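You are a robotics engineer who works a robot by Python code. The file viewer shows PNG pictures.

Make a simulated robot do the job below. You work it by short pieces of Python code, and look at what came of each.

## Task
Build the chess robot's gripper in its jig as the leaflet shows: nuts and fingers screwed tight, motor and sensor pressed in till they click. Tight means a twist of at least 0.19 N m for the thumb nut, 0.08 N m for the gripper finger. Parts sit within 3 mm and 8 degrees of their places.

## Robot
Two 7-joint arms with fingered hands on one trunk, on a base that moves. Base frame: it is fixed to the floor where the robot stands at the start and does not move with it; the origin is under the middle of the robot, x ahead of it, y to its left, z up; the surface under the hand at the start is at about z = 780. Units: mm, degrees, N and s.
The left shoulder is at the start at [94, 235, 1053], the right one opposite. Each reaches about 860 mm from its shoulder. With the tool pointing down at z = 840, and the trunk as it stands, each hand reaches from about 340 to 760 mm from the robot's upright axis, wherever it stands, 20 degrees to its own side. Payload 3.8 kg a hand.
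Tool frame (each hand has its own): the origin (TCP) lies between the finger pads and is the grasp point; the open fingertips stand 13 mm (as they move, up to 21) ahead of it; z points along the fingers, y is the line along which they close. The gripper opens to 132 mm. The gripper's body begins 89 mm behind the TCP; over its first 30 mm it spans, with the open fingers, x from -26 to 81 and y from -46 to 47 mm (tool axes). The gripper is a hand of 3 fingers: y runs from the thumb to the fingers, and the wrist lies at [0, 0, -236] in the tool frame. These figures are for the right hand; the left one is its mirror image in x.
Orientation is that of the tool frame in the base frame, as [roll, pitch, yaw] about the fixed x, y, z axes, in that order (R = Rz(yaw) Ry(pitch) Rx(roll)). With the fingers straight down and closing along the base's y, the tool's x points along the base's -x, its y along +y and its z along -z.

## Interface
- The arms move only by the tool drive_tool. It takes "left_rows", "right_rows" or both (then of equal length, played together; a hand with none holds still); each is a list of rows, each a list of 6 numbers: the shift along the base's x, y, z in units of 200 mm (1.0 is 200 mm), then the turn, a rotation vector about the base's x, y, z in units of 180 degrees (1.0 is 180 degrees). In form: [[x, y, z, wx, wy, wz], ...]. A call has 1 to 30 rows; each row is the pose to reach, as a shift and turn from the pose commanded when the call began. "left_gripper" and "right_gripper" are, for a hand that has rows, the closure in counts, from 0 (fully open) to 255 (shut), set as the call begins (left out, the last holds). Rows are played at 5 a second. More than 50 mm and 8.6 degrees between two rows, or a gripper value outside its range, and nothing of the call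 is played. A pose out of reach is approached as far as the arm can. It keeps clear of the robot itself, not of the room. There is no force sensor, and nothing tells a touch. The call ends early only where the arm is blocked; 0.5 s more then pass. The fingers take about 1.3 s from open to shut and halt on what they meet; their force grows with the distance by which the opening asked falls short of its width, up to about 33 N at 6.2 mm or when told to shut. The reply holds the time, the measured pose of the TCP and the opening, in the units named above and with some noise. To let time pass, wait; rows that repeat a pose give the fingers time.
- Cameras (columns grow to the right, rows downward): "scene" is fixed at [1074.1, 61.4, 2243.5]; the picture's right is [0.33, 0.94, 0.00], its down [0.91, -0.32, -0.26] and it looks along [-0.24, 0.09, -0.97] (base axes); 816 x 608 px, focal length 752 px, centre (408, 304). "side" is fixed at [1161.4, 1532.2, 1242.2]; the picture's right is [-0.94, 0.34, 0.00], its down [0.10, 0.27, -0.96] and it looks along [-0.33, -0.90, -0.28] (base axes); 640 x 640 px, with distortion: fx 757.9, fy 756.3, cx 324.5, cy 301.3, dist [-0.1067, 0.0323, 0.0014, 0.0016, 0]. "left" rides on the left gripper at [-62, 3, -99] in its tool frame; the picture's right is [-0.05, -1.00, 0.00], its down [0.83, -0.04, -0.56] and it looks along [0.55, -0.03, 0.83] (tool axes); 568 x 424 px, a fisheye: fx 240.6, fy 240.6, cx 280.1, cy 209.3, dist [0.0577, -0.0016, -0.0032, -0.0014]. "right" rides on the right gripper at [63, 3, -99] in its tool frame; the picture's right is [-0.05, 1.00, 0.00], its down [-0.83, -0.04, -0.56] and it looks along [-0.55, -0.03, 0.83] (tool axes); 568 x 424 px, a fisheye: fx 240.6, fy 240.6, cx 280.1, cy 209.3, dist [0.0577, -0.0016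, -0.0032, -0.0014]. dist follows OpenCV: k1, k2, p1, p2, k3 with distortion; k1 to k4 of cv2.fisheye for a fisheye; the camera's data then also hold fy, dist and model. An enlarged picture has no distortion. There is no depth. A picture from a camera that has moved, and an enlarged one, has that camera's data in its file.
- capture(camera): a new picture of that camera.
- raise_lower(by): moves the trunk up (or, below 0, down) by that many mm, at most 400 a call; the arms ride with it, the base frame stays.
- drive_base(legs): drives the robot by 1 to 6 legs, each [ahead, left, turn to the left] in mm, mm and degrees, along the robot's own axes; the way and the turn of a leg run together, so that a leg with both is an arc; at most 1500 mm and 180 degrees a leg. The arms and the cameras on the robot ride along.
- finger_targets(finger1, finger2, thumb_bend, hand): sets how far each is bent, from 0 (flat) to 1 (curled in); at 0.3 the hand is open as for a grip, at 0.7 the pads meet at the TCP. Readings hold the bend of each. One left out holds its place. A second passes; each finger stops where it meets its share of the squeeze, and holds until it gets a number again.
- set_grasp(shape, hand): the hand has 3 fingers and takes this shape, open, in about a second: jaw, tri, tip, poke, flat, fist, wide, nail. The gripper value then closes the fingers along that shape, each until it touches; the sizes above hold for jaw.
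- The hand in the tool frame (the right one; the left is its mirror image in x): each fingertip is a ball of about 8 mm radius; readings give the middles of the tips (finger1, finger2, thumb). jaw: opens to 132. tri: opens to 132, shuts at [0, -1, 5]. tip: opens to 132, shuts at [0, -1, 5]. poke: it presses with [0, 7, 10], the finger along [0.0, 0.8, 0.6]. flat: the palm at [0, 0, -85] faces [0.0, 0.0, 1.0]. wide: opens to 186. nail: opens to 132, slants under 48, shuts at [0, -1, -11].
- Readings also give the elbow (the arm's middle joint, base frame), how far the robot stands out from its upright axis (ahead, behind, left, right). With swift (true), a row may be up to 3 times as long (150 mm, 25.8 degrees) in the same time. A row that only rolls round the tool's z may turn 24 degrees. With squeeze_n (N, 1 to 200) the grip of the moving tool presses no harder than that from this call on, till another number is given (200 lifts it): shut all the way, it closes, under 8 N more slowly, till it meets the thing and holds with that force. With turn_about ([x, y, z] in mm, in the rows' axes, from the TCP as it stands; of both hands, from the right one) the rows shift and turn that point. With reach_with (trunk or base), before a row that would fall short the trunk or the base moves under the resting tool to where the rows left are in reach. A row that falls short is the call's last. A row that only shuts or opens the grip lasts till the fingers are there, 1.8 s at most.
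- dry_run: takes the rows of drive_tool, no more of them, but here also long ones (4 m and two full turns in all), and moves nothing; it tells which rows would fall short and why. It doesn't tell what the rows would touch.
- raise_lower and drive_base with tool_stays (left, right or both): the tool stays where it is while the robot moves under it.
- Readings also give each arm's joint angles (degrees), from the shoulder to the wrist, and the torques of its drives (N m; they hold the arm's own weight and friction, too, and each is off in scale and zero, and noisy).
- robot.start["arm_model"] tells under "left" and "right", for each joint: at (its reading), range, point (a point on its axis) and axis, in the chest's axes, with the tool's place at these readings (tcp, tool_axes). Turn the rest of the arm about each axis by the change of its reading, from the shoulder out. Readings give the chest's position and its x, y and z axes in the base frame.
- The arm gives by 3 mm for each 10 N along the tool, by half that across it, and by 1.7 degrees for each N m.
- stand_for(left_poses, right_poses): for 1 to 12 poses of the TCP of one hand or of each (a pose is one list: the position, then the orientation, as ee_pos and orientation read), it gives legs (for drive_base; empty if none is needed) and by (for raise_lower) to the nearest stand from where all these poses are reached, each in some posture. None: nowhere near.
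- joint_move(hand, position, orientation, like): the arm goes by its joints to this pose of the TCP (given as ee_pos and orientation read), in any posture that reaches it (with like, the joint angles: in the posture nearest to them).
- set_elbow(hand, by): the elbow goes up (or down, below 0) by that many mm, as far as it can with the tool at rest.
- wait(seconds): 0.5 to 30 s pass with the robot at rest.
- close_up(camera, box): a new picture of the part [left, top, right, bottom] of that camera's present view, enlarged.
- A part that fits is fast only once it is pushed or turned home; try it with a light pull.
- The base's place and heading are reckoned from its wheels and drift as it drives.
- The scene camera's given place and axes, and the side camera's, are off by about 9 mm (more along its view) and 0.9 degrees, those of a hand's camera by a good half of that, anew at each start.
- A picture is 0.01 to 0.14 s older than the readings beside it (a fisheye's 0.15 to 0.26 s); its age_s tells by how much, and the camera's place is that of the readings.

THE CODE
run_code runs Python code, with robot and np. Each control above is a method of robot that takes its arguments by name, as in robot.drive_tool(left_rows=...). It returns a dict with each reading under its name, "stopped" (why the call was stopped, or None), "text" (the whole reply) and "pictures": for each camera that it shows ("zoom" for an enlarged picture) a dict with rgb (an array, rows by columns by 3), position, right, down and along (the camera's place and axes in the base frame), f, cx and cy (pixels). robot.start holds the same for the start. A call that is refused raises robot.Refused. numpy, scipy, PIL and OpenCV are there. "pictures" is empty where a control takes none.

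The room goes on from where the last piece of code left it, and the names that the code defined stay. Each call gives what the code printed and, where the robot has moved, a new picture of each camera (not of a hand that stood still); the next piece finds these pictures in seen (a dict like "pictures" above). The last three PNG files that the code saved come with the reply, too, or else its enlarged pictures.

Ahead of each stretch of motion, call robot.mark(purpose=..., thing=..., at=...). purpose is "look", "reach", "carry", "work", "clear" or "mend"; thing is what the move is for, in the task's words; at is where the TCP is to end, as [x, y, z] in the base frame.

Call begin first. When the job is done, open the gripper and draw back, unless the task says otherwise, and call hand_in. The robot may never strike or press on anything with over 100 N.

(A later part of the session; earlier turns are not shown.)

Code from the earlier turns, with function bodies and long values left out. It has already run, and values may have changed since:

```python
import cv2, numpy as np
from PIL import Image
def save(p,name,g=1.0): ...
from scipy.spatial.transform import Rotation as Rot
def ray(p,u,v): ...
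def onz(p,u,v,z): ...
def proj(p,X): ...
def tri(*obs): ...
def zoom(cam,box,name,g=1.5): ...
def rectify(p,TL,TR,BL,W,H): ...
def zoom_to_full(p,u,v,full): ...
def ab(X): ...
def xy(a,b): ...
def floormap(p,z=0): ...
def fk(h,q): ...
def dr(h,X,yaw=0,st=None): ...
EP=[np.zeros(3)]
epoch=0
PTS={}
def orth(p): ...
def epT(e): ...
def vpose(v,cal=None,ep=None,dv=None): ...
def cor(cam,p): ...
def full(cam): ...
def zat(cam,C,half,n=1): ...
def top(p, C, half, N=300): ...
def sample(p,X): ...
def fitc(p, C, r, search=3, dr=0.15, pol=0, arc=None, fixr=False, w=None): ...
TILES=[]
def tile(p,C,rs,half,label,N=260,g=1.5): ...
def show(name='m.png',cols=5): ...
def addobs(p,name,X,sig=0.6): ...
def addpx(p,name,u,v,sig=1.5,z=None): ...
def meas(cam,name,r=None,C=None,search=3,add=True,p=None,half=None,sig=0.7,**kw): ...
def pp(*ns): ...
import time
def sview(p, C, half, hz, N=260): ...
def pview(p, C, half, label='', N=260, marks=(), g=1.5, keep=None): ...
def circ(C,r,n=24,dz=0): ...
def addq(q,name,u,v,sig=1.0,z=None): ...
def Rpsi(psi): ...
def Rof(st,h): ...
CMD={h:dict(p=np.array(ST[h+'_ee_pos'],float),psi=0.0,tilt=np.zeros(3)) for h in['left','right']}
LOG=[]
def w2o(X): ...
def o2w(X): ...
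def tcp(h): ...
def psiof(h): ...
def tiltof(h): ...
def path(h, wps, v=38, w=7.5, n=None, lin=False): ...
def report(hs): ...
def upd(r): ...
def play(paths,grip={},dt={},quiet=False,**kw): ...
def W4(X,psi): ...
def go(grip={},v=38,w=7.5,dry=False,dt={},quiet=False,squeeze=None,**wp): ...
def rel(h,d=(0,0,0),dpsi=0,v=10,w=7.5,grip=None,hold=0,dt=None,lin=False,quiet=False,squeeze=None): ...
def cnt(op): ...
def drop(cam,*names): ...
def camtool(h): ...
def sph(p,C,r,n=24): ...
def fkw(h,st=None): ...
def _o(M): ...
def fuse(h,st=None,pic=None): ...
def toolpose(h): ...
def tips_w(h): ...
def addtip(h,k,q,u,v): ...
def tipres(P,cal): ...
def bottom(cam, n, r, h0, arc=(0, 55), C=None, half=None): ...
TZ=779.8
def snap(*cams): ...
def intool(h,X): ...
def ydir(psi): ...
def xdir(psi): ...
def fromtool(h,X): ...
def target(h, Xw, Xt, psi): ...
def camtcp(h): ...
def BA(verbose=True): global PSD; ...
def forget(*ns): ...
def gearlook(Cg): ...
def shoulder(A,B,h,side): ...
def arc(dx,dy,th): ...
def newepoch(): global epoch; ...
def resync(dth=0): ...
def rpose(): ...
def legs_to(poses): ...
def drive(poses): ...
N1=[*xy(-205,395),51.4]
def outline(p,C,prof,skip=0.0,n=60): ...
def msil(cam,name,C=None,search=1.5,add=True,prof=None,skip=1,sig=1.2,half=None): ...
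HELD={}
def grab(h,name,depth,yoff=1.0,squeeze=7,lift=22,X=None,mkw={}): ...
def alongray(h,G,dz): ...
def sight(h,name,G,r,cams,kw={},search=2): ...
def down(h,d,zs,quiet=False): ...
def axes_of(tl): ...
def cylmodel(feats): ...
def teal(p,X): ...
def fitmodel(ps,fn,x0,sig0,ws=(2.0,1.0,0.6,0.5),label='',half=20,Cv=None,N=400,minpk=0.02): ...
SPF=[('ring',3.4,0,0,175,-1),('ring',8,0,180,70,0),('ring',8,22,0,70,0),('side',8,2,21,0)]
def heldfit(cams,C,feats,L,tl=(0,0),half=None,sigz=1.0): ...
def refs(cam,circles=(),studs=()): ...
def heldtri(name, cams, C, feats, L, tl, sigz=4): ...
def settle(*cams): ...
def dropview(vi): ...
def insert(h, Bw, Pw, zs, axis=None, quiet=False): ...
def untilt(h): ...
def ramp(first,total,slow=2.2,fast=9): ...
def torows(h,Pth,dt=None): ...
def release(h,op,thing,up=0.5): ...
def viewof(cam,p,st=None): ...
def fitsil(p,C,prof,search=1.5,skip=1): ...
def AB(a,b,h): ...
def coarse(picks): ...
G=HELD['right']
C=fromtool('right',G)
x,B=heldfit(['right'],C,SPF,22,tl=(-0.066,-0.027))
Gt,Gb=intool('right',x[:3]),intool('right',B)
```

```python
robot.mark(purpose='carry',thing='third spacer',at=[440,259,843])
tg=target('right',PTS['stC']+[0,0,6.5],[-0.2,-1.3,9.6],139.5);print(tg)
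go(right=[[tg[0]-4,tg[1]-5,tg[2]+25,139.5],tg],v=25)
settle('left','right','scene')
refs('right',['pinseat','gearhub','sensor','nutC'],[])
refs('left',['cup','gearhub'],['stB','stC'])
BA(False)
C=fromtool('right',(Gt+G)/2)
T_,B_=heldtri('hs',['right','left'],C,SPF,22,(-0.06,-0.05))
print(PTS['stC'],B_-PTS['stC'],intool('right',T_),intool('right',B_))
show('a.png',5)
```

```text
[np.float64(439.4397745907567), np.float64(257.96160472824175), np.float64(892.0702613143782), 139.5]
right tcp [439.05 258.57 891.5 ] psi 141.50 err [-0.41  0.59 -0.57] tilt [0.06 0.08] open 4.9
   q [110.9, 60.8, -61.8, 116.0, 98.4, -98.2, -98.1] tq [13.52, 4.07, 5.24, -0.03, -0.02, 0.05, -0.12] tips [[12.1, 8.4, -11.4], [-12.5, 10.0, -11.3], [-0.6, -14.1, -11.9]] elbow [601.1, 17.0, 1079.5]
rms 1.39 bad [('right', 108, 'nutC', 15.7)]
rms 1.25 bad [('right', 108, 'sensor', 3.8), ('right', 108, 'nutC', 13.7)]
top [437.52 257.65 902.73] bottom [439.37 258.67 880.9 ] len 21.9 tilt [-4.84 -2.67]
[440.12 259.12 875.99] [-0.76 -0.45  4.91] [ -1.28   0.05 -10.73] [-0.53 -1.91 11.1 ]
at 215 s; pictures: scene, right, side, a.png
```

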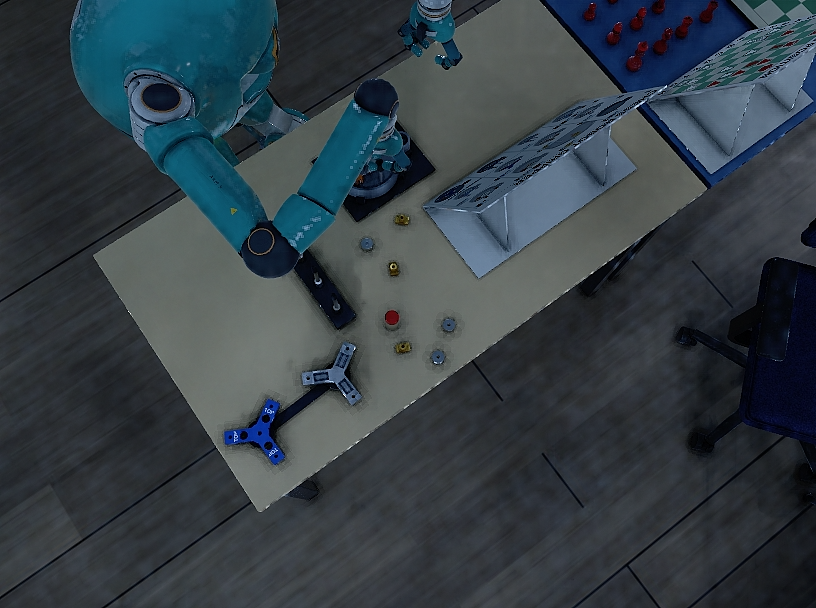

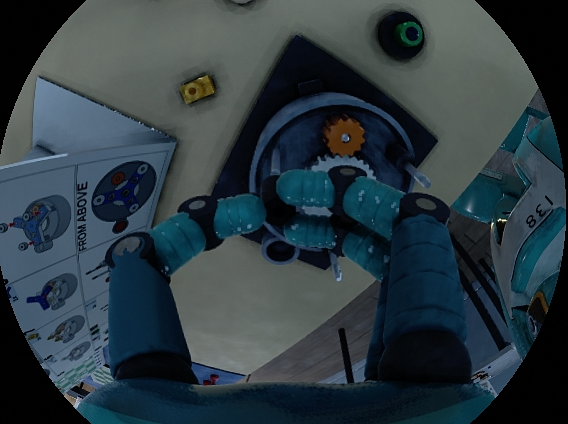

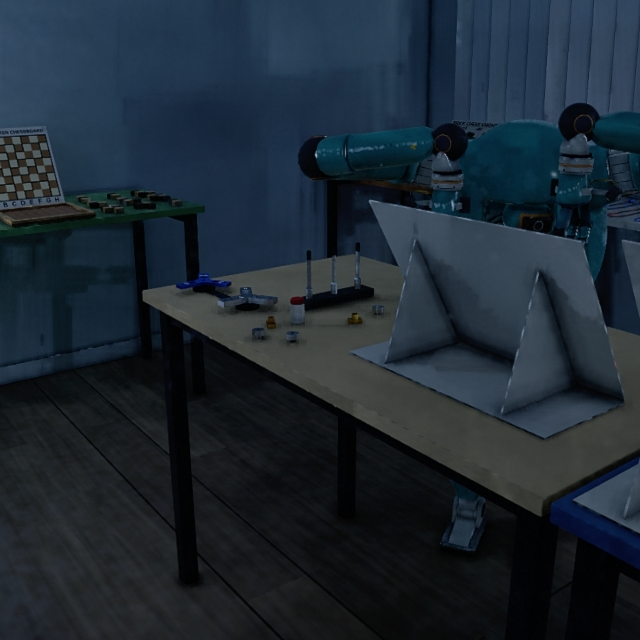

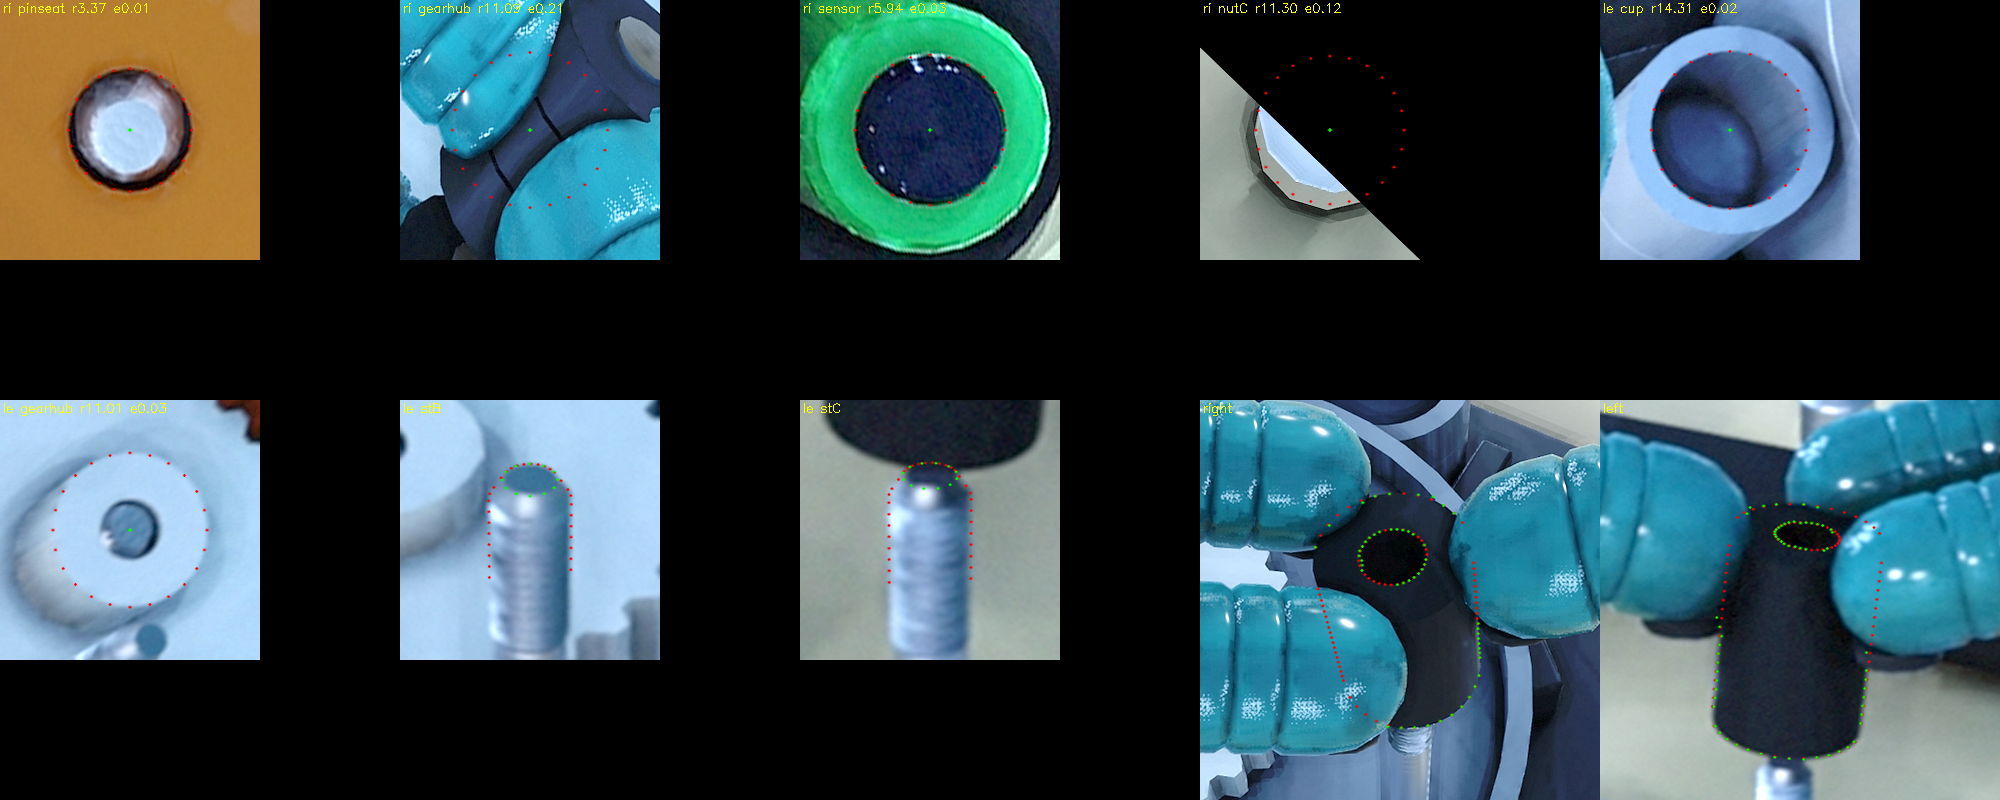

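```python
drop('right','gearhub','nutC')
refs('right',['cup'],['stA','stB']);BA(False)
T_,B_=PTS['hs'].copy(),PTS['hsB'].copy();a=T_-B_
print(T_,B_,np.linalg.norm(a),np.degrees(a[:2]/a[2]),B_-PTS['stC'],intool('right',T_),intool('right',B_))
for cam in ['left','right']:
    p=zat(cam,PTS['stC']+[0,0,6],20,n=2);pview(p,PTS['stC']+[0,0,4],14,cam,N=400,marks=[circ(B_,8),circ(PTS['stC']-[0,0,1],3,16),circ(PTS['stC']-[0,0,14],3,16)],g=2)
show('a.png',5)
```

```text
[438.27 257.98 902.73] [440.04 259.04 880.92] 21.908771116834014 [-4.64 -2.79] [-0.09 -0.07  4.87] [ -0.77   0.13 -11.4 ] [-0.12 -1.82 10.41]
at 215 s; pictures: a.png
```

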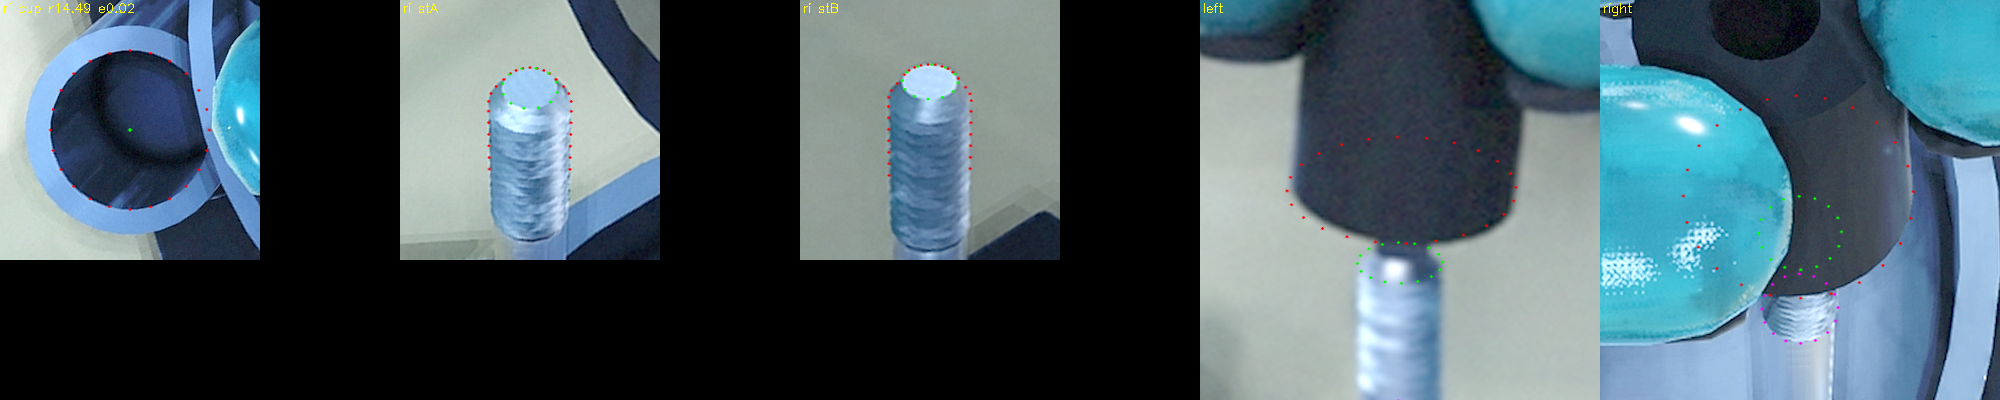

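```python
forget('hs','hsB')
insert('right',B_,PTS['stC'],[0.5,1.5,3.5,5.7,8,10.5,14,19,24],axis=a)
time.sleep(0.3);snap('left','right')
for cam in ['left','right']:
    p=zat(cam,PTS['stC']+[0,0,-8],25,n=2);pview(p,PTS['stC']+[0,0,-8],22,cam,N=400,marks=[circ(PTS['stC']+[0,0,2.8],8),circ(PTS['stC']-[0,0,19.1],8)],g=2)
show('a.png',5)
```

```text
right tcp [439.67 257.26 867.7 ] psi 141.53 err [-0.62 -1.22 -0.37] tilt [-4.28 -2.97] open 5.0
   q [108.5, 60.6, -63.3, 112.7, 100.1, -96.1, -101.8] tq [14.38, 5.38, 6.14, -0.18, 0.17, 0.0, -0.11] tips [[12.1, 8.4, -11.4], [-12.5, 10.0, -11.3], [-0.6, -14.1, -11.9]] elbow [602.7, 19.8, 1070.0]
at 217 s; pictures: scene, right, side, a.png
```

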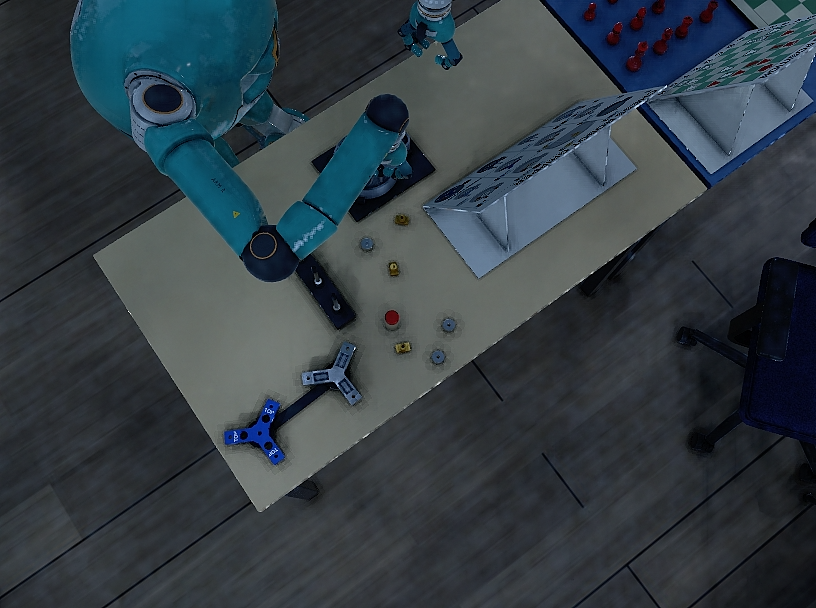

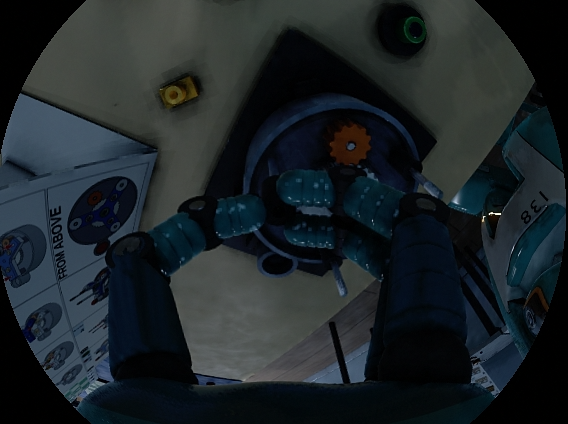

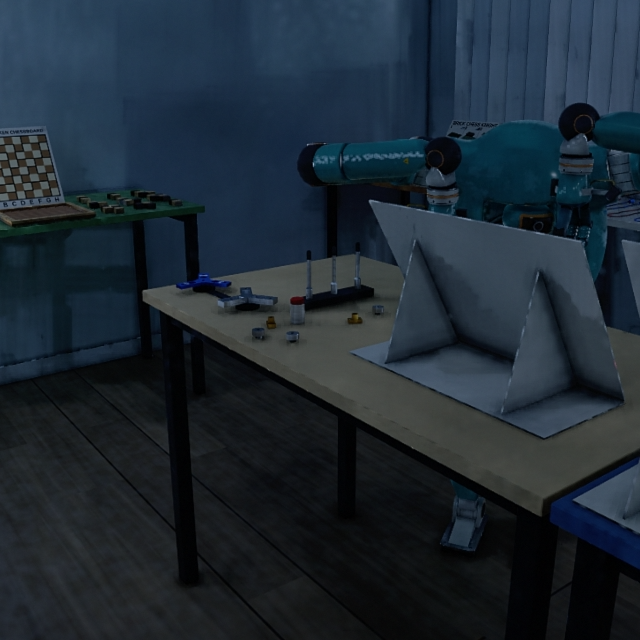

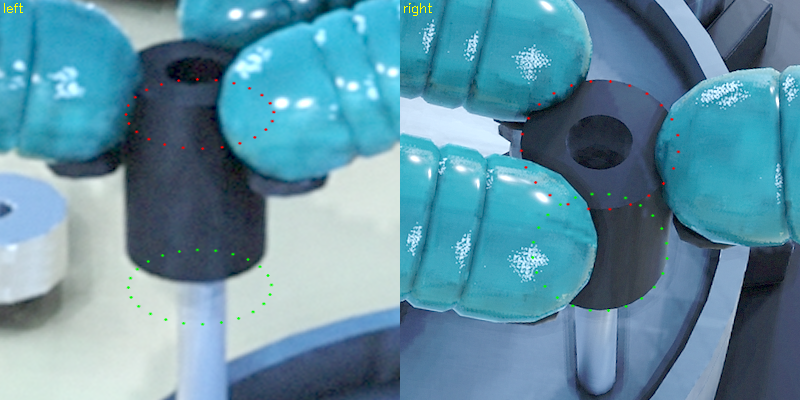

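```python
z=o2w(CMD['right']['p'])[2];print(z)
down('right',[0,0],[4,11,18,22.5,z-843.0])
T=release('right',27,'third spacer')
snap('left','right')
for cam in ['left','right']:
    p=zat(cam,PTS['stC']+[0,0,-30],35,n=2);pview(p,PTS['stC']+[0,0,-30],35,cam,N=400,marks=[circ([*PTS['stC'][:2],844.3],8)],g=2)
# the clear plate, seen from the fixed cameras
snap('scene','side')
for cam in ['scene','side']:
    p=zat(cam,PTS['cl0'],80,n=3);pview(p,PTS['cl0'],80,cam,N=400)
show('a.png',4)
```

```text
868.0702613143781
right tcp [440.   258.14 842.6 ] psi 141.43 err [-0.32 -0.32 -0.4 ] tilt [-4.29 -2.96] open 5.0
   q [105.8, 60.1, -64.4, 113.2, 97.2, -94.1, -101.9] tq [13.7, 4.56, 6.11, 0.5, 0.13, 0.0, -0.09] tips [[12.1, 8.4, -11.4], [-12.5, 10.0, -11.3], [-0.6, -14.1, -11.9]] elbow [603.1, 18.0, 1053.8]
at 220 s; pictures: scene, right, side, a.png
```

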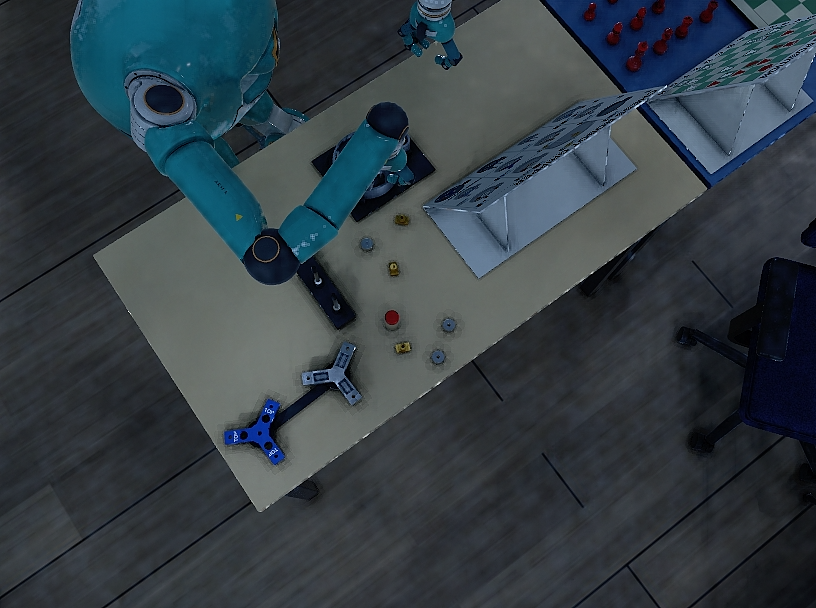

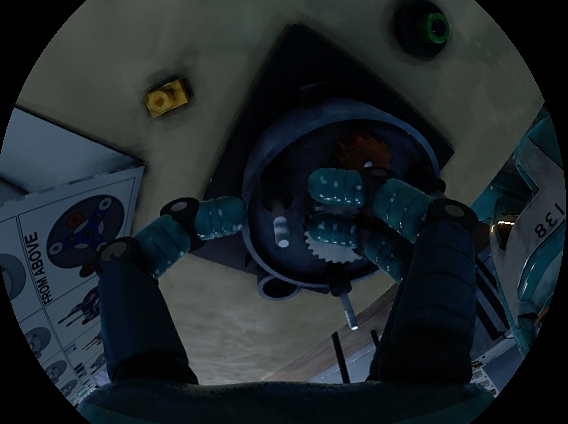

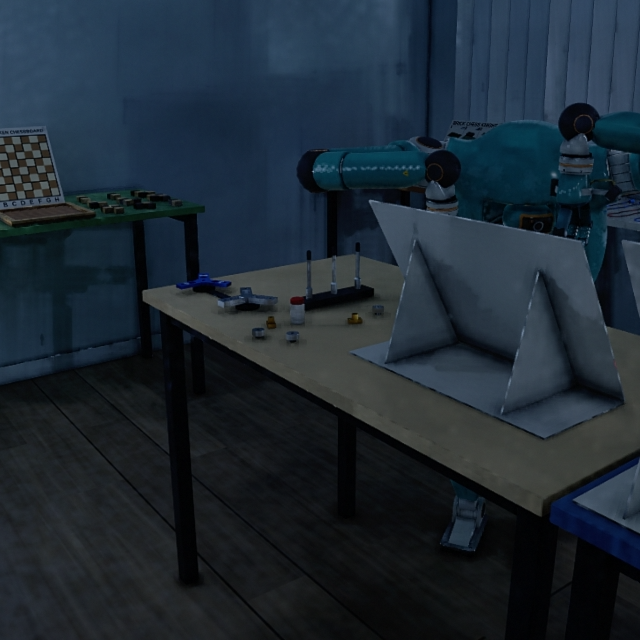

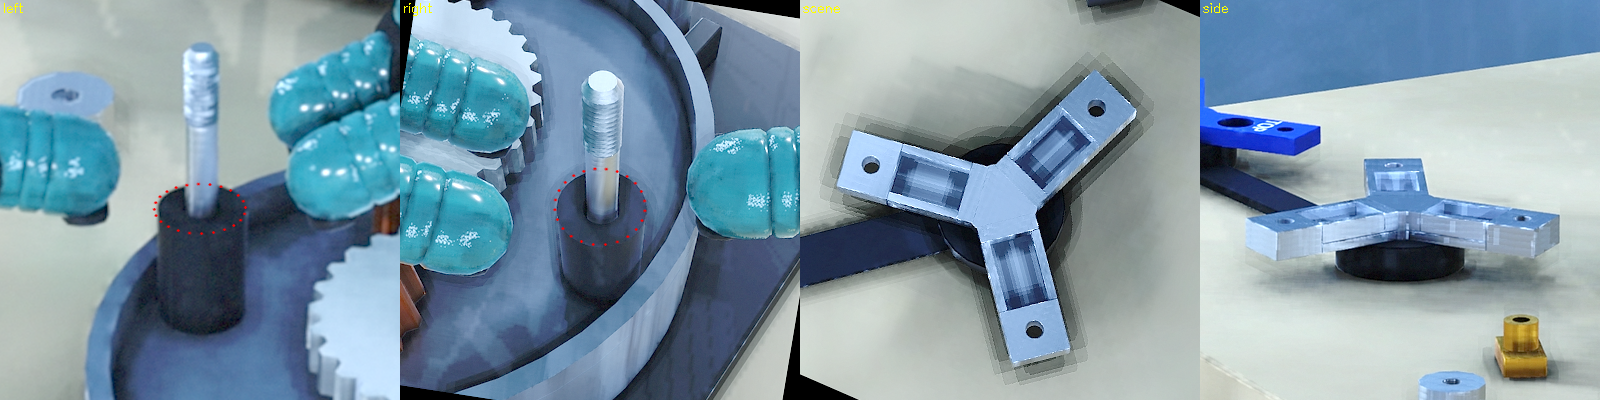

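```python
seen_=set()
for L in LOG:
    for h in ['right','left']:
        k=(h,L.get(h+'_shape'),round(L.get(h+'_opening',0)/4))
        if k not in seen_ and h+'_fingertips' in L:
            seen_.add(k);print(h,L.get(h+'_shape'),L[h+'_opening'],L[h+'_bend'],L[h+'_fingertips'])
snap('scene','side')
p=zat('scene',PTS['cl0'],75,n=4);q=zat('side',PTS['cl0']-[0,0,10],70,n=4)
im=top(p,PTS['cl0'],80,800);im=((im/np.percentile(im,99.5)).clip(0,1)**(1/1.3)*255).astype(np.uint8);Image.fromarray(im).save('a.png')
pview(q,PTS['cl0']-[0,0,10],70,'side',N=900,marks=[circ(PTS['cl0'],3,8),circ(PTS['cl0']-[0,0,12],25,36),circ([*PTS['cl0'][:2],TZ],25,36)]);show('b.png')
```

```text
right nail 131.9 [0.3, 0.3, 0.3] [[11.9, 73.5, 5.4], [-12.6, 74.6, 4.6], [-0.6, -75.1, 4.0]]
left jaw 131.8 [0.3, 0.3, 0.3] [[-11.4, 74.4, 5.5], [11.3, 74.0, 5.0], [0.0, -74.7, 4.2]]
right nail 36.7 [0.64, 0.64, 0.47] [[12.1, 26.2, -11.0], [-11.8, 25.8, -10.9], [-0.9, -27.3, -11.8]]
left jaw 88.3 [0.42, 0.42, 0.44] [[-11.6, 52.2, 5.3], [12.4, 52.7, 6.7], [0.4, -53.6, 4.8]]
right nail 14.6 [0.72, 0.72, 0.53] [[12.7, 13.0, -11.6], [-11.9, 14.3, -11.3], [-0.4, -19.2, -12.5]]
right nail 13.3 [0.73, 0.72, 0.53] [[11.6, 12.1, -10.9], [-11.9, 14.3, -11.3], [-0.4, -19.2, -12.5]]
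right nail 26.5 [0.67, 0.67, 0.51] [[12.6, 21.9, -11.1], [-12.3, 21.6, -9.9], [0.1, -22.1, -12.2]]
left jaw 79.0 [0.46, 0.46, 0.47] [[-12.2, 47.8, 6.5], [11.8, 48.6, 5.9], [-0.2, -49.2, 3.5]]
left jaw 53.8 [0.52, 0.52, 0.55] [[-11.5, 36.7, 5.2], [11.9, 37.0, 4.3], [-0.1, -34.5, 4.7]]
left jaw 34.7 [0.61, 0.61, 0.62] [[-12.6, 24.2, 2.7], [12.7, 23.7, 4.4], [0.3, -17.1, 1.1]]
left jaw 76.3 [0.47, 0.47, 0.47] [[-11.1, 46.3, 5.5], [11.9, 45.4, 4.7], [0.0, -46.9, 4.4]]
left jaw 49.1 [0.54, 0.55, 0.55] [[-11.6, 33.9, 4.1], [12.2, 32.7, 4.8], [0.5, -32.0, 3.7]]
left jaw 41.6 [0.57, 0.58, 0.58] [[-11.6, 29.6, 4.4], [12.7, 28.3, 4.7], [0.0, -27.4, 2.3]]
left jaw 69.0 [0.5, 0.5, 0.47] [[-12.2, 41.7, 5.4], [12.5, 41.2, 5.4], [-0.2, -44.8, 2.7]]
left jaw 64.1 [0.5, 0.5, 0.51] [[-12.2, 40.3, 5.1], [11.6, 39.9, 5.1], [0.3, -41.4, 4.2]]
left jaw 0.0 [0.72, 0.72, 0.71] [[-12.4, 2.0, 3.6], [11.9, 2.3, 4.8], [0.3, -5.9, 3.0]]
left jaw 26.0 [0.61, 0.62, 0.62] [[-11.7, 21.4, 4.8], [12.5, 21.5, 5.7], [0.1, -22.0, 4.4]]
left nail 123.1 [0.32, 0.32, 0.33] [[-12.2, 69.9, 7.6], [12.0, 70.5, 7.2], [0.4, -69.8, 6.0]]
left nail 50.2 [0.63, 0.62, 0.42] [[-12.3, 27.0, -9.7], [11.9, 26.8, -10.3], [0.4, -40.7, -1.2]]
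left nail 32.6 [0.65, 0.65, 0.49] [[-12.3, 24.2, -11.1], [11.6, 24.5, -10.4], [-0.3, -24.3, -12.6]]
left nail 11.0 [0.72, 0.73, 0.55] [[-11.5, 11.9, -10.0], [11.7, 12.1, -10.5], [-0.1, -16.8, -11.5]]
left nail 9.6 [0.72, 0.73, 0.55] [[-11.5, 11.9, -10.0], [11.7, 12.1, -10.5], [-0.3, -16.6, -10.3]]
left nail 23.7 [0.68, 0.68, 0.52] [[-12.2, 19.9, -10.3], [11.7, 20.5, -11.1], [0.1, -21.6, -12.6]]
right nail 5.2 [0.74, 0.74, 0.57] [[12.1, 9.7, -11.0], [-11.9, 7.6, -11.0], [0.2, -13.9, -12.0]]
right nail 6.1 [0.74, 0.73, 0.57] [[11.9, 7.1, -11.5], [-11.8, 10.5, -11.4], [0.4, -13.6, -12.0]]
right nail 33.2 [0.64, 0.64, 0.47] [[12.1, 25.0, -11.2], [-12.1, 25.0, -11.1], [0.1, -26.9, -12.3]]
right nail 25.0 [0.67, 0.67, 0.5] [[12.2, 21.3, -10.1], [-12.2, 20.5, -10.8], [0.0, -23.2, -12.0]]
at 220 s; pictures: a.png, b.png
```

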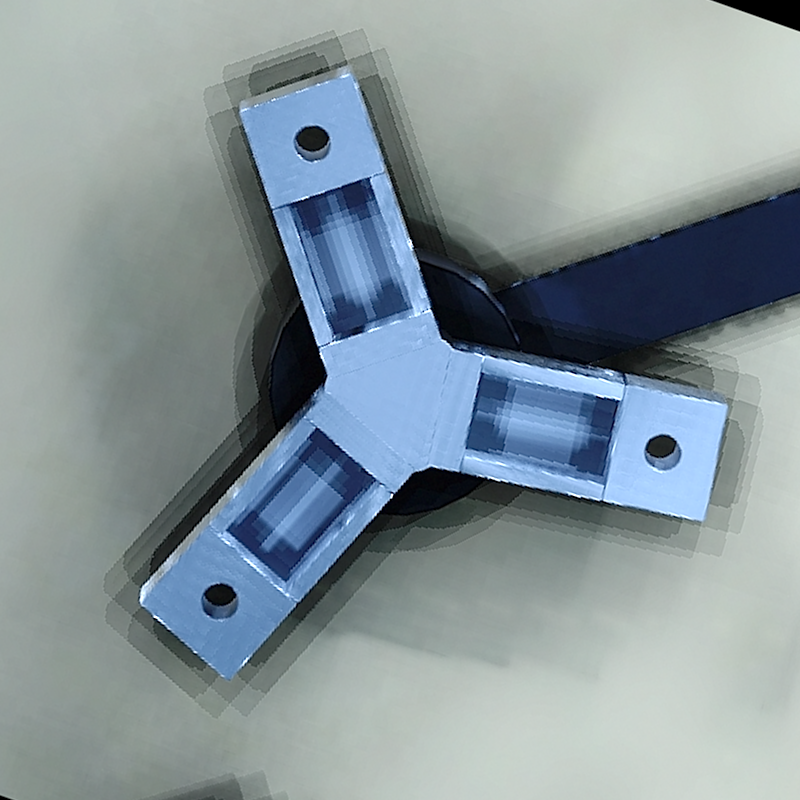

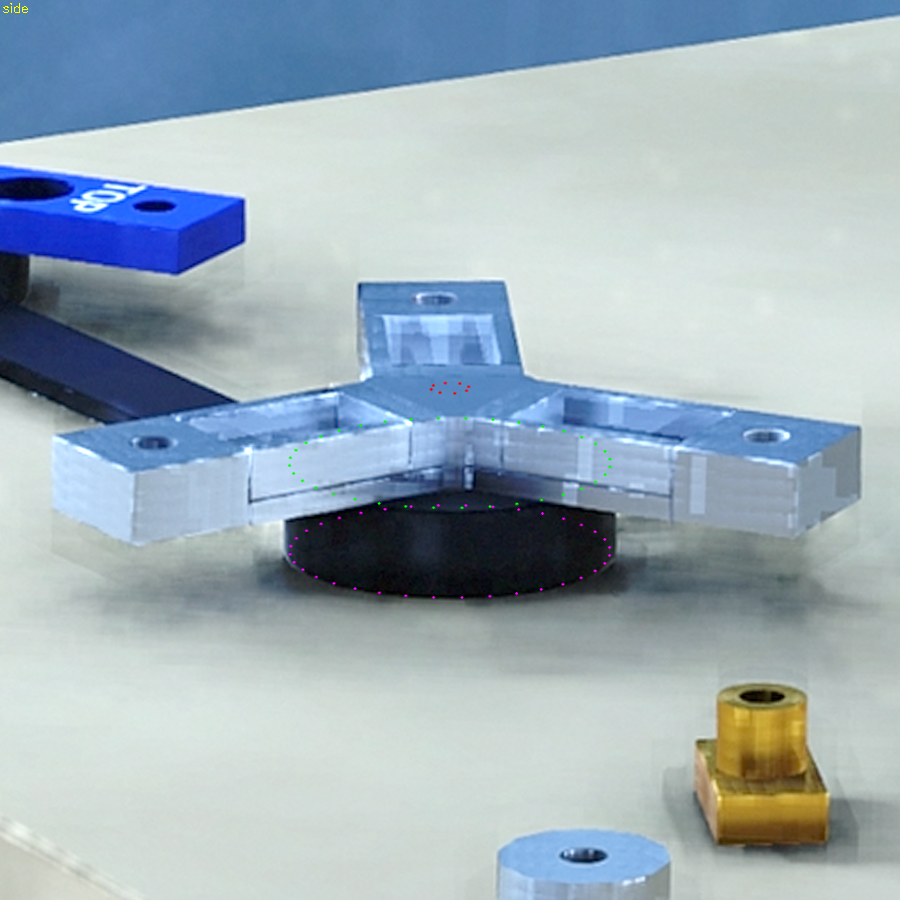

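```python
psi=108.3
tg=target('right',PTS['cl0']+[0,0,42],[0,22,0],psi);print(tg)
T=o2w(CMD['right']['p'])
robot.mark(purpose='clear',thing='third spacer',at=[T[0],T[1],895])
rel('right',[0,0,47],v=22,quiet=True)
robot.mark(purpose='reach',thing='clear guide plate',at=[tg[0],tg[1],804])
go(right=[[T[0]+25,T[1]-10,925,136],[620,190,940,122],[765,90,925,111],[tg[0]-3,tg[1]+2,875,psi],tg],dt=untilt('right'),v=42)
upd(robot.set_grasp(shape='jaw',hand='right'))
snap('right','scene')
for n in ['cl1','cl2','cl3']: meas('right',n,search=4,add=False)
for n in ['bl0','bl1','bl2','bl3']: meas('right',n,search=4,add=False)
p=zat('right',PTS['cl0'],85);pview(p,PTS['cl0'],80,'r',N=520,marks=[np.array([PTS[n] for n in ['cl0','cl1','cl2','cl3']])])
show('a.png',4)
```

```text
[np.float64(805.6122549791943), np.float64(55.66866757117664), np.float64(848.1625217649578), 108.3]
right tcp [805.4   54.63 848.1 ] psi 110.30 err [-0.17 -1.05 -0.06] tilt [-0.02 -0.22] open 25.0
   q [91.2, 94.7, -63.5, 77.5, 99.5, -87.4, -141.7] tq [9.64, 9.63, 5.33, -0.52, 0.06, -0.01, -0.19] tips [[12.2, 21.3, -10.1], [-12.2, 20.5, -10.8], [0.0, -23.2, -12.0]] elbow [612.3, -174.2, 1095.4]
at 226 s; pictures: scene, right, side
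```

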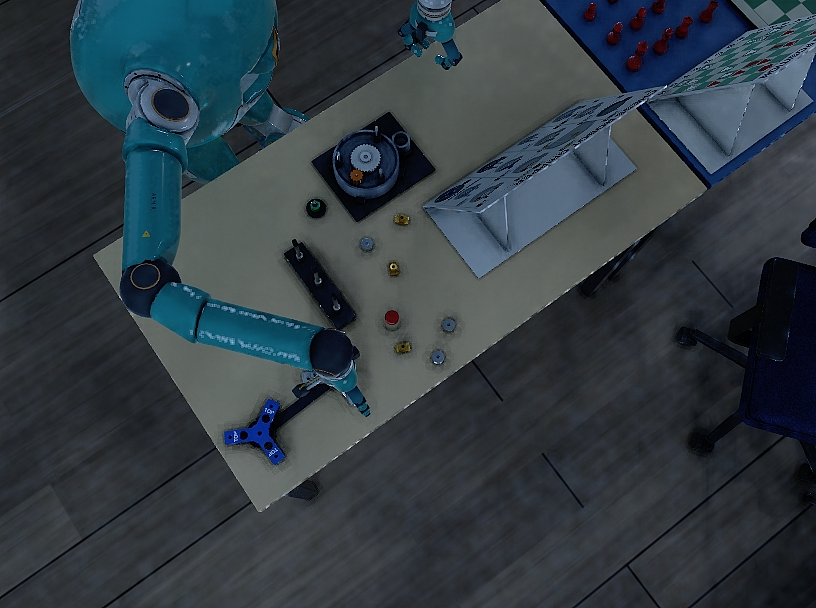

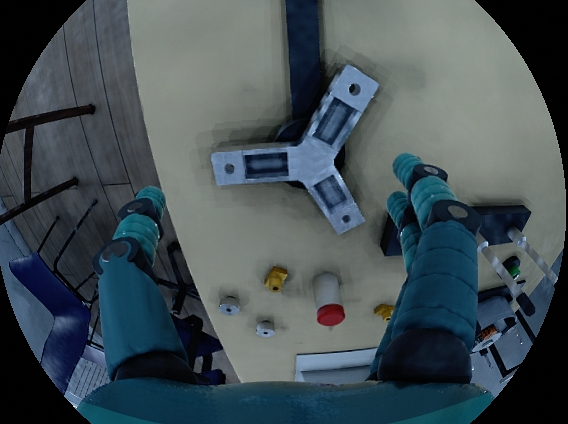

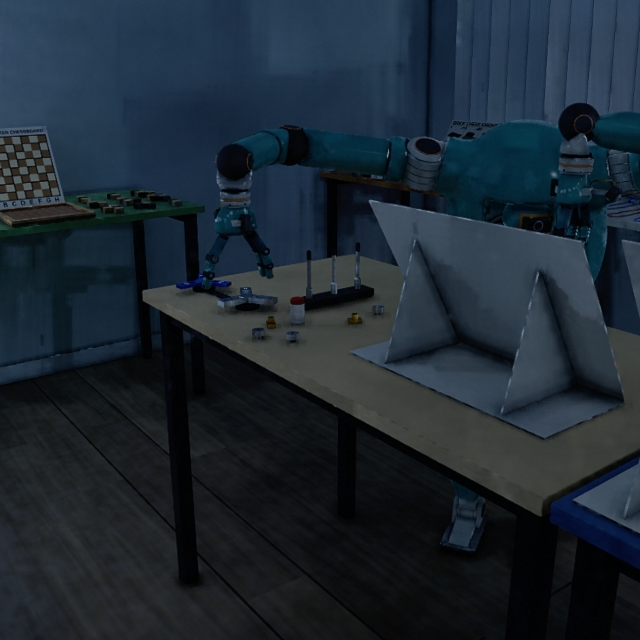

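View a.png

```text
The path a.png is not an absolute path, it should start with `/`. Maybe you meant /a.png?
```

```python
print(len(TILES));TILES.clear()
snap('right','scene')
for n in ['cl1','cl2','cl3']: print(n,meas('right',n,search=4,add=False),PTS[n])
p=zat('right',PTS['cl0'],85);pview(p,PTS['cl0'],80,'r',N=520,marks=[np.array([PTS[n] for n in ['cl0','cl1','cl2','cl3']])])
show('c1.png',4)
import os;print(os.getcwd())
```

```text
0
cl1 (array([744.61,  84.85, 805.99]), np.float64(3.846992916238487)) [744.33  84.82 805.99]
cl2 (array([774.62,  -3.62, 805.99]), np.float64(3.4743588345707828)) [774.15  -3.89 805.99]
cl3 (array([836.52,  67.1 , 805.85]), np.float64(3.334611576902625)) [841.73  67.38 805.85]
/workdir/runs/start0
at 226 s; pictures: none, as the robot has not moved
```

View /workdir/runs/start0/c1.png

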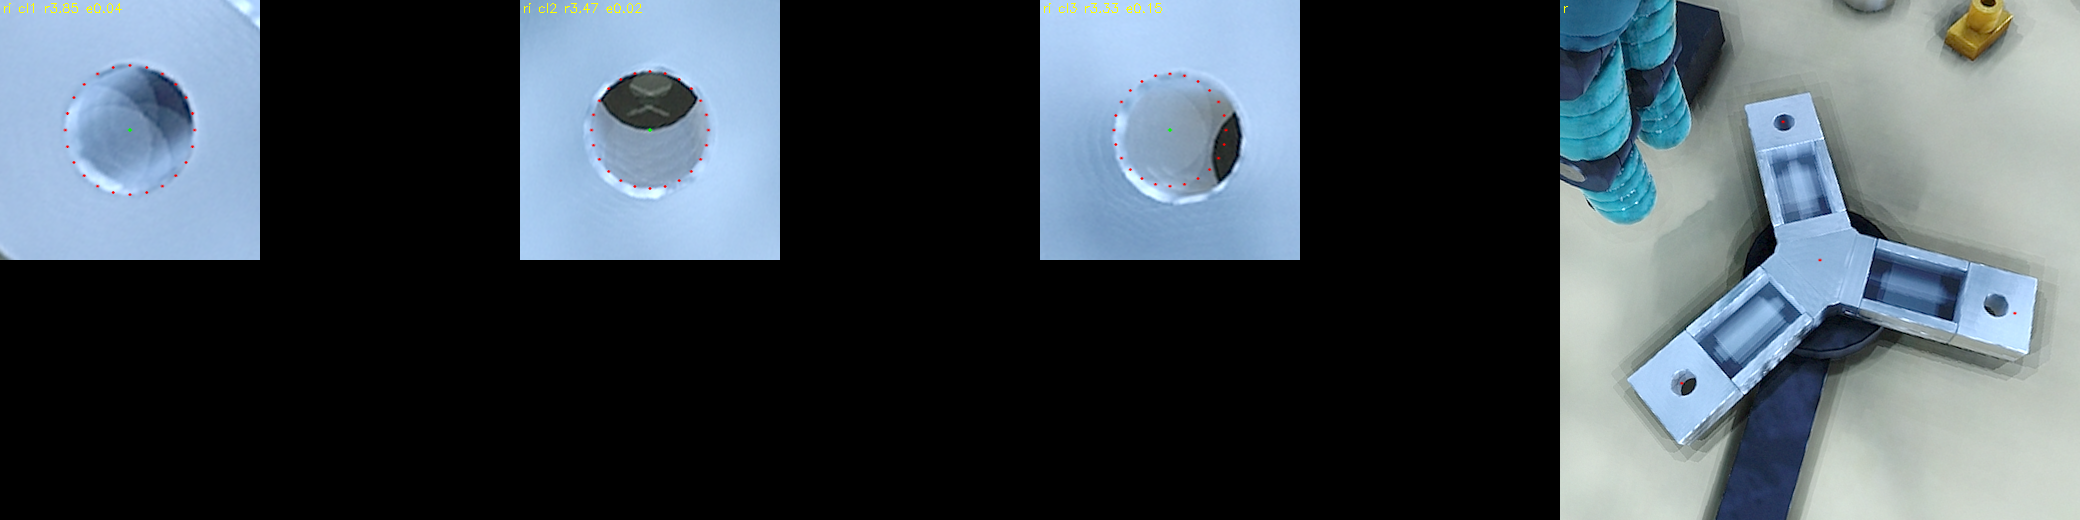

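```python
_show=show
def show(name='m.png',cols=5):
    if not TILES: return
    M=max(t.shape[1] for t in TILES);_show(name,max(1,min(cols,2000//M)))
def yrot(x): return Rot.from_rotvec([-x[5],x[4],0]).as_matrix()@Rot.from_euler('z',x[3]).as_matrix()
def yholes(x,d=0,r=54): 
    R=yrot(x);return np.array([x[:3]+R@[r*np.cos(k*2*np.pi/3),r*np.sin(k*2*np.pi/3),-d] for k in range(3)])
def ymodel(T,L,w,rh,holes=True,extra=(),r0=18,topall=False):
    # x: centre of top, yaw of an arm, lean of the normal to x and y [, L, w, T]
    def fn(x,p):
        L_,w_,T_=(x[6:9] if len(x)>6 else (L,w,T));R=yrot(x);cam=R.T@(p['position']-x[:3]);Xs=[];Ns=[];Ps=[]
        if p.get('cam0') is None or p.get('key')!=id(fn): p['cam0']=cam;p['key']=id(fn)
        cam=p['cam0']
        for k in range(3):
            a=k*2*np.pi/3;e=np.array([np.cos(a),np.sin(a),0]);n=np.array([-e[1],e[0],0]);Z=np.array([0,0,1.])
            for A,B_,N_,m in [(e*r0+n*w_,e*(L_-1.5)+n*w_,n,24),(e*r0-n*w_,e*(L_-1.5)-n*w_,-n,24),(e*L_-n*(w_-1.5),e*L_+n*(w_-1.5),e,12)]:
                s=np.linspace(0,1,m)[:,None];P=A+(B_-A)*s;face=(cam-(e*L if m==12 else N_*w))@N_>0
                if not face or topall: Xs.append(P);Ns.append(np.tile(N_,(m,1)));Ps+=[0]*m
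                if face:
                    v=(cam-P.mean(0));v/=np.linalg.norm(v);Xs.append(P-Z*T_);Ns.append(np.tile(N_ if v[2]>0.6 else -Z,(m,1)));Ps+=[0]*m
            for rr,r_,pol in ([(54,rh,0)] if holes else [])+list(extra):
                th=np.linspace(0,2*np.pi,max(14,int(r_*3)),endpoint=False);U=np.stack([np.cos(th),np.sin(th),0*th],1);Xs.append(e*rr+r_*U);Ns.append(U);Ps+=[pol]*len(th)
        return np.vstack(Xs)@R.T+x[:3],np.vstack(Ns)@R.T,np.array(Ps)
    return fn
ps=[zat('right',PTS['cl0'],78,n=2),zat('scene',PTS['cl0'],78,n=3),zat('side',PTS['cl0'],78,n=3)]
for p in ps:
    x,sd=fitmodel([p],ymodel(12,66.5,12,3.8),[*PTS['cl0'],np.radians(18.3),0,0,66.3,12,12],np.array([2,2,0.05,0.03,1e-3,1e-3,1,0.5,0.5]),half=72,N=660,Cv=PTS['cl0'])
    print(p['cam'],x[:3],np.degrees(x[3:6]),x[6:],sd[6:])
show('a.png')
```

```text
right [785.14  49.12 806.11] [18.67  0.02  0.01] [64.54 11.84 11.35] [0.06 0.03 0.24]
scene [785.8   49.9  806.16] [17.59  0.    0.  ] [66.   11.72 11.73] [0.07 0.07 0.55]
side [784.98  50.33 806.16] [18.62 -0.19  0.08] [64.73 11.9  11.75] [0.1  0.04 0.05]
at 226 s; pictures: a.png
```

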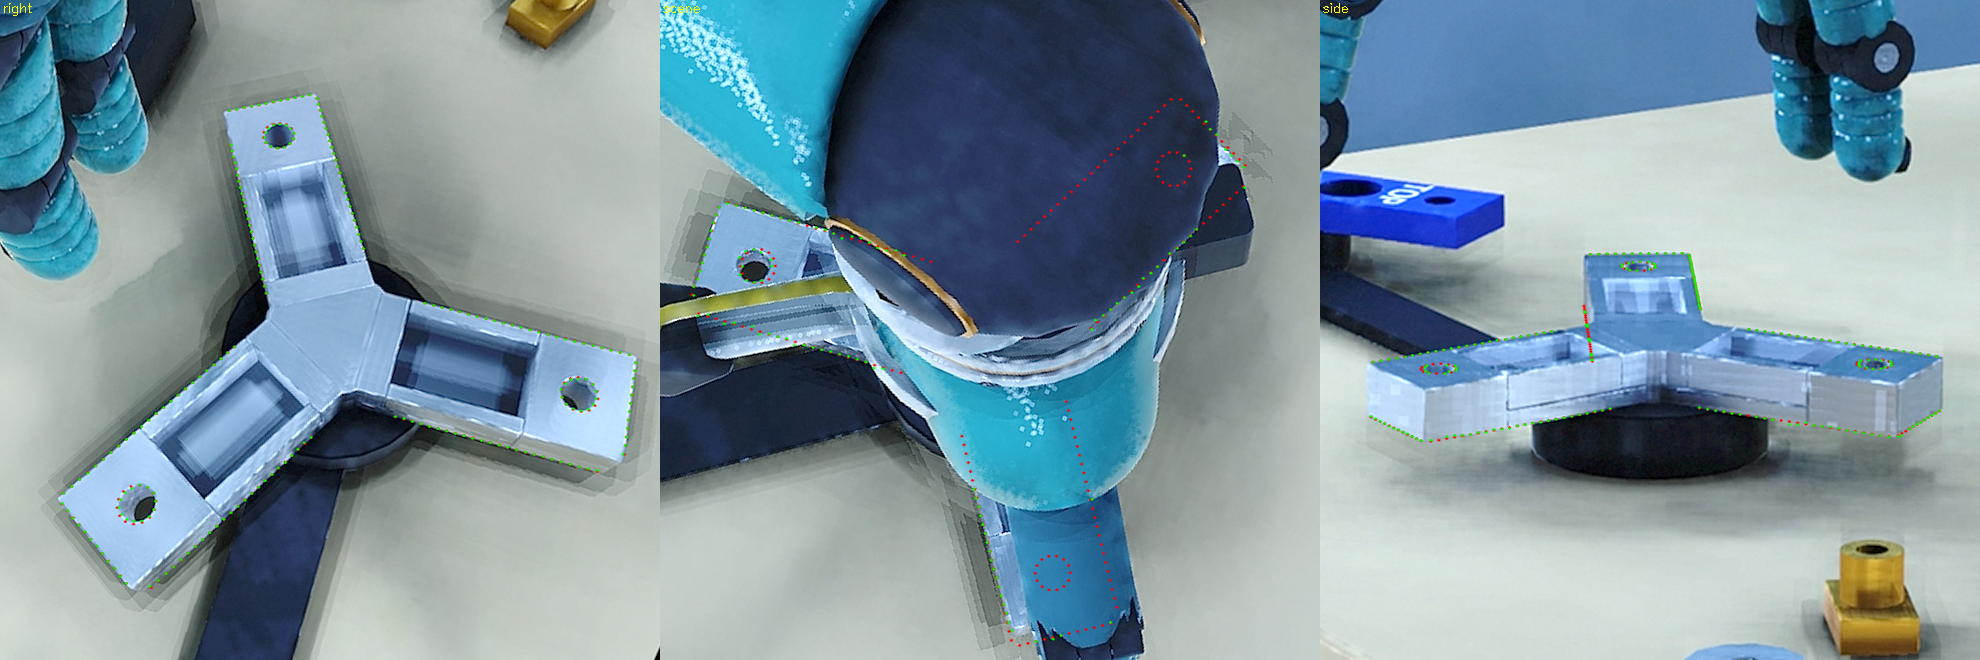

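```python
CLM=ymodel(12,64.8,11.9,3.8)
x,sd=fitmodel(ps[:1],CLM,[785.14,49.12,806,np.radians(18.67),0,0],np.array([2,2,2,0.03,1e-3,1e-3]),half=72,N=660,Cv=PTS['cl0']);print(x[:3],np.degrees(x[3:]),sd);TILES.clear()
t,R=toolpose('right');ps_now=np.degrees(np.arctan2(R[1,1],R[0,1]))-90;ps_now%=360;dpsi=np.degrees(x[3])+90-ps_now;print(ps_now,dpsi)
d=x[:3]-Rot.from_euler('z',dpsi,degrees=True).apply(R@np.array([0,21.5,-1.0]))-t;print(d)
rel('right',d,dpsi=dpsi,v=12,grip=cnt(106))
snap('right','side');p=zat('side',x[:3],100);pview(p,x[:3],90,'side',N=660);p=zat('right',x[:3],90);pview(p,x[:3],80,'r',N=660)
show('a.png')
```

```text
[784.92  49.41 805.43] [18.68  0.01 -0.01] [0.03 0.03 0.07 0.   0.   0.  ]
108.28142664631582 0.39815507664148697
[  0.12   0.62 -44.06]
right tcp [804.75  55.95 801.8 ] psi 110.80 err [-0.98 -0.37 -2.3 ] tilt [-0.02 -0.22] open 105.5
   q [86.5, 93.0, -64.4, 77.6, 98.9, -81.6, -142.1] tq [9.03, 10.6, 5.6, -0.51, 0.12, 0.05, -0.1] tips [[12.0, 60.7, 5.1], [-12.6, 61.4, 5.9], [0.2, -62.2, 4.4]] elbow [617.2, -171.3, 1078.5]
at 228 s; pictures: scene, right, side, a.png
```

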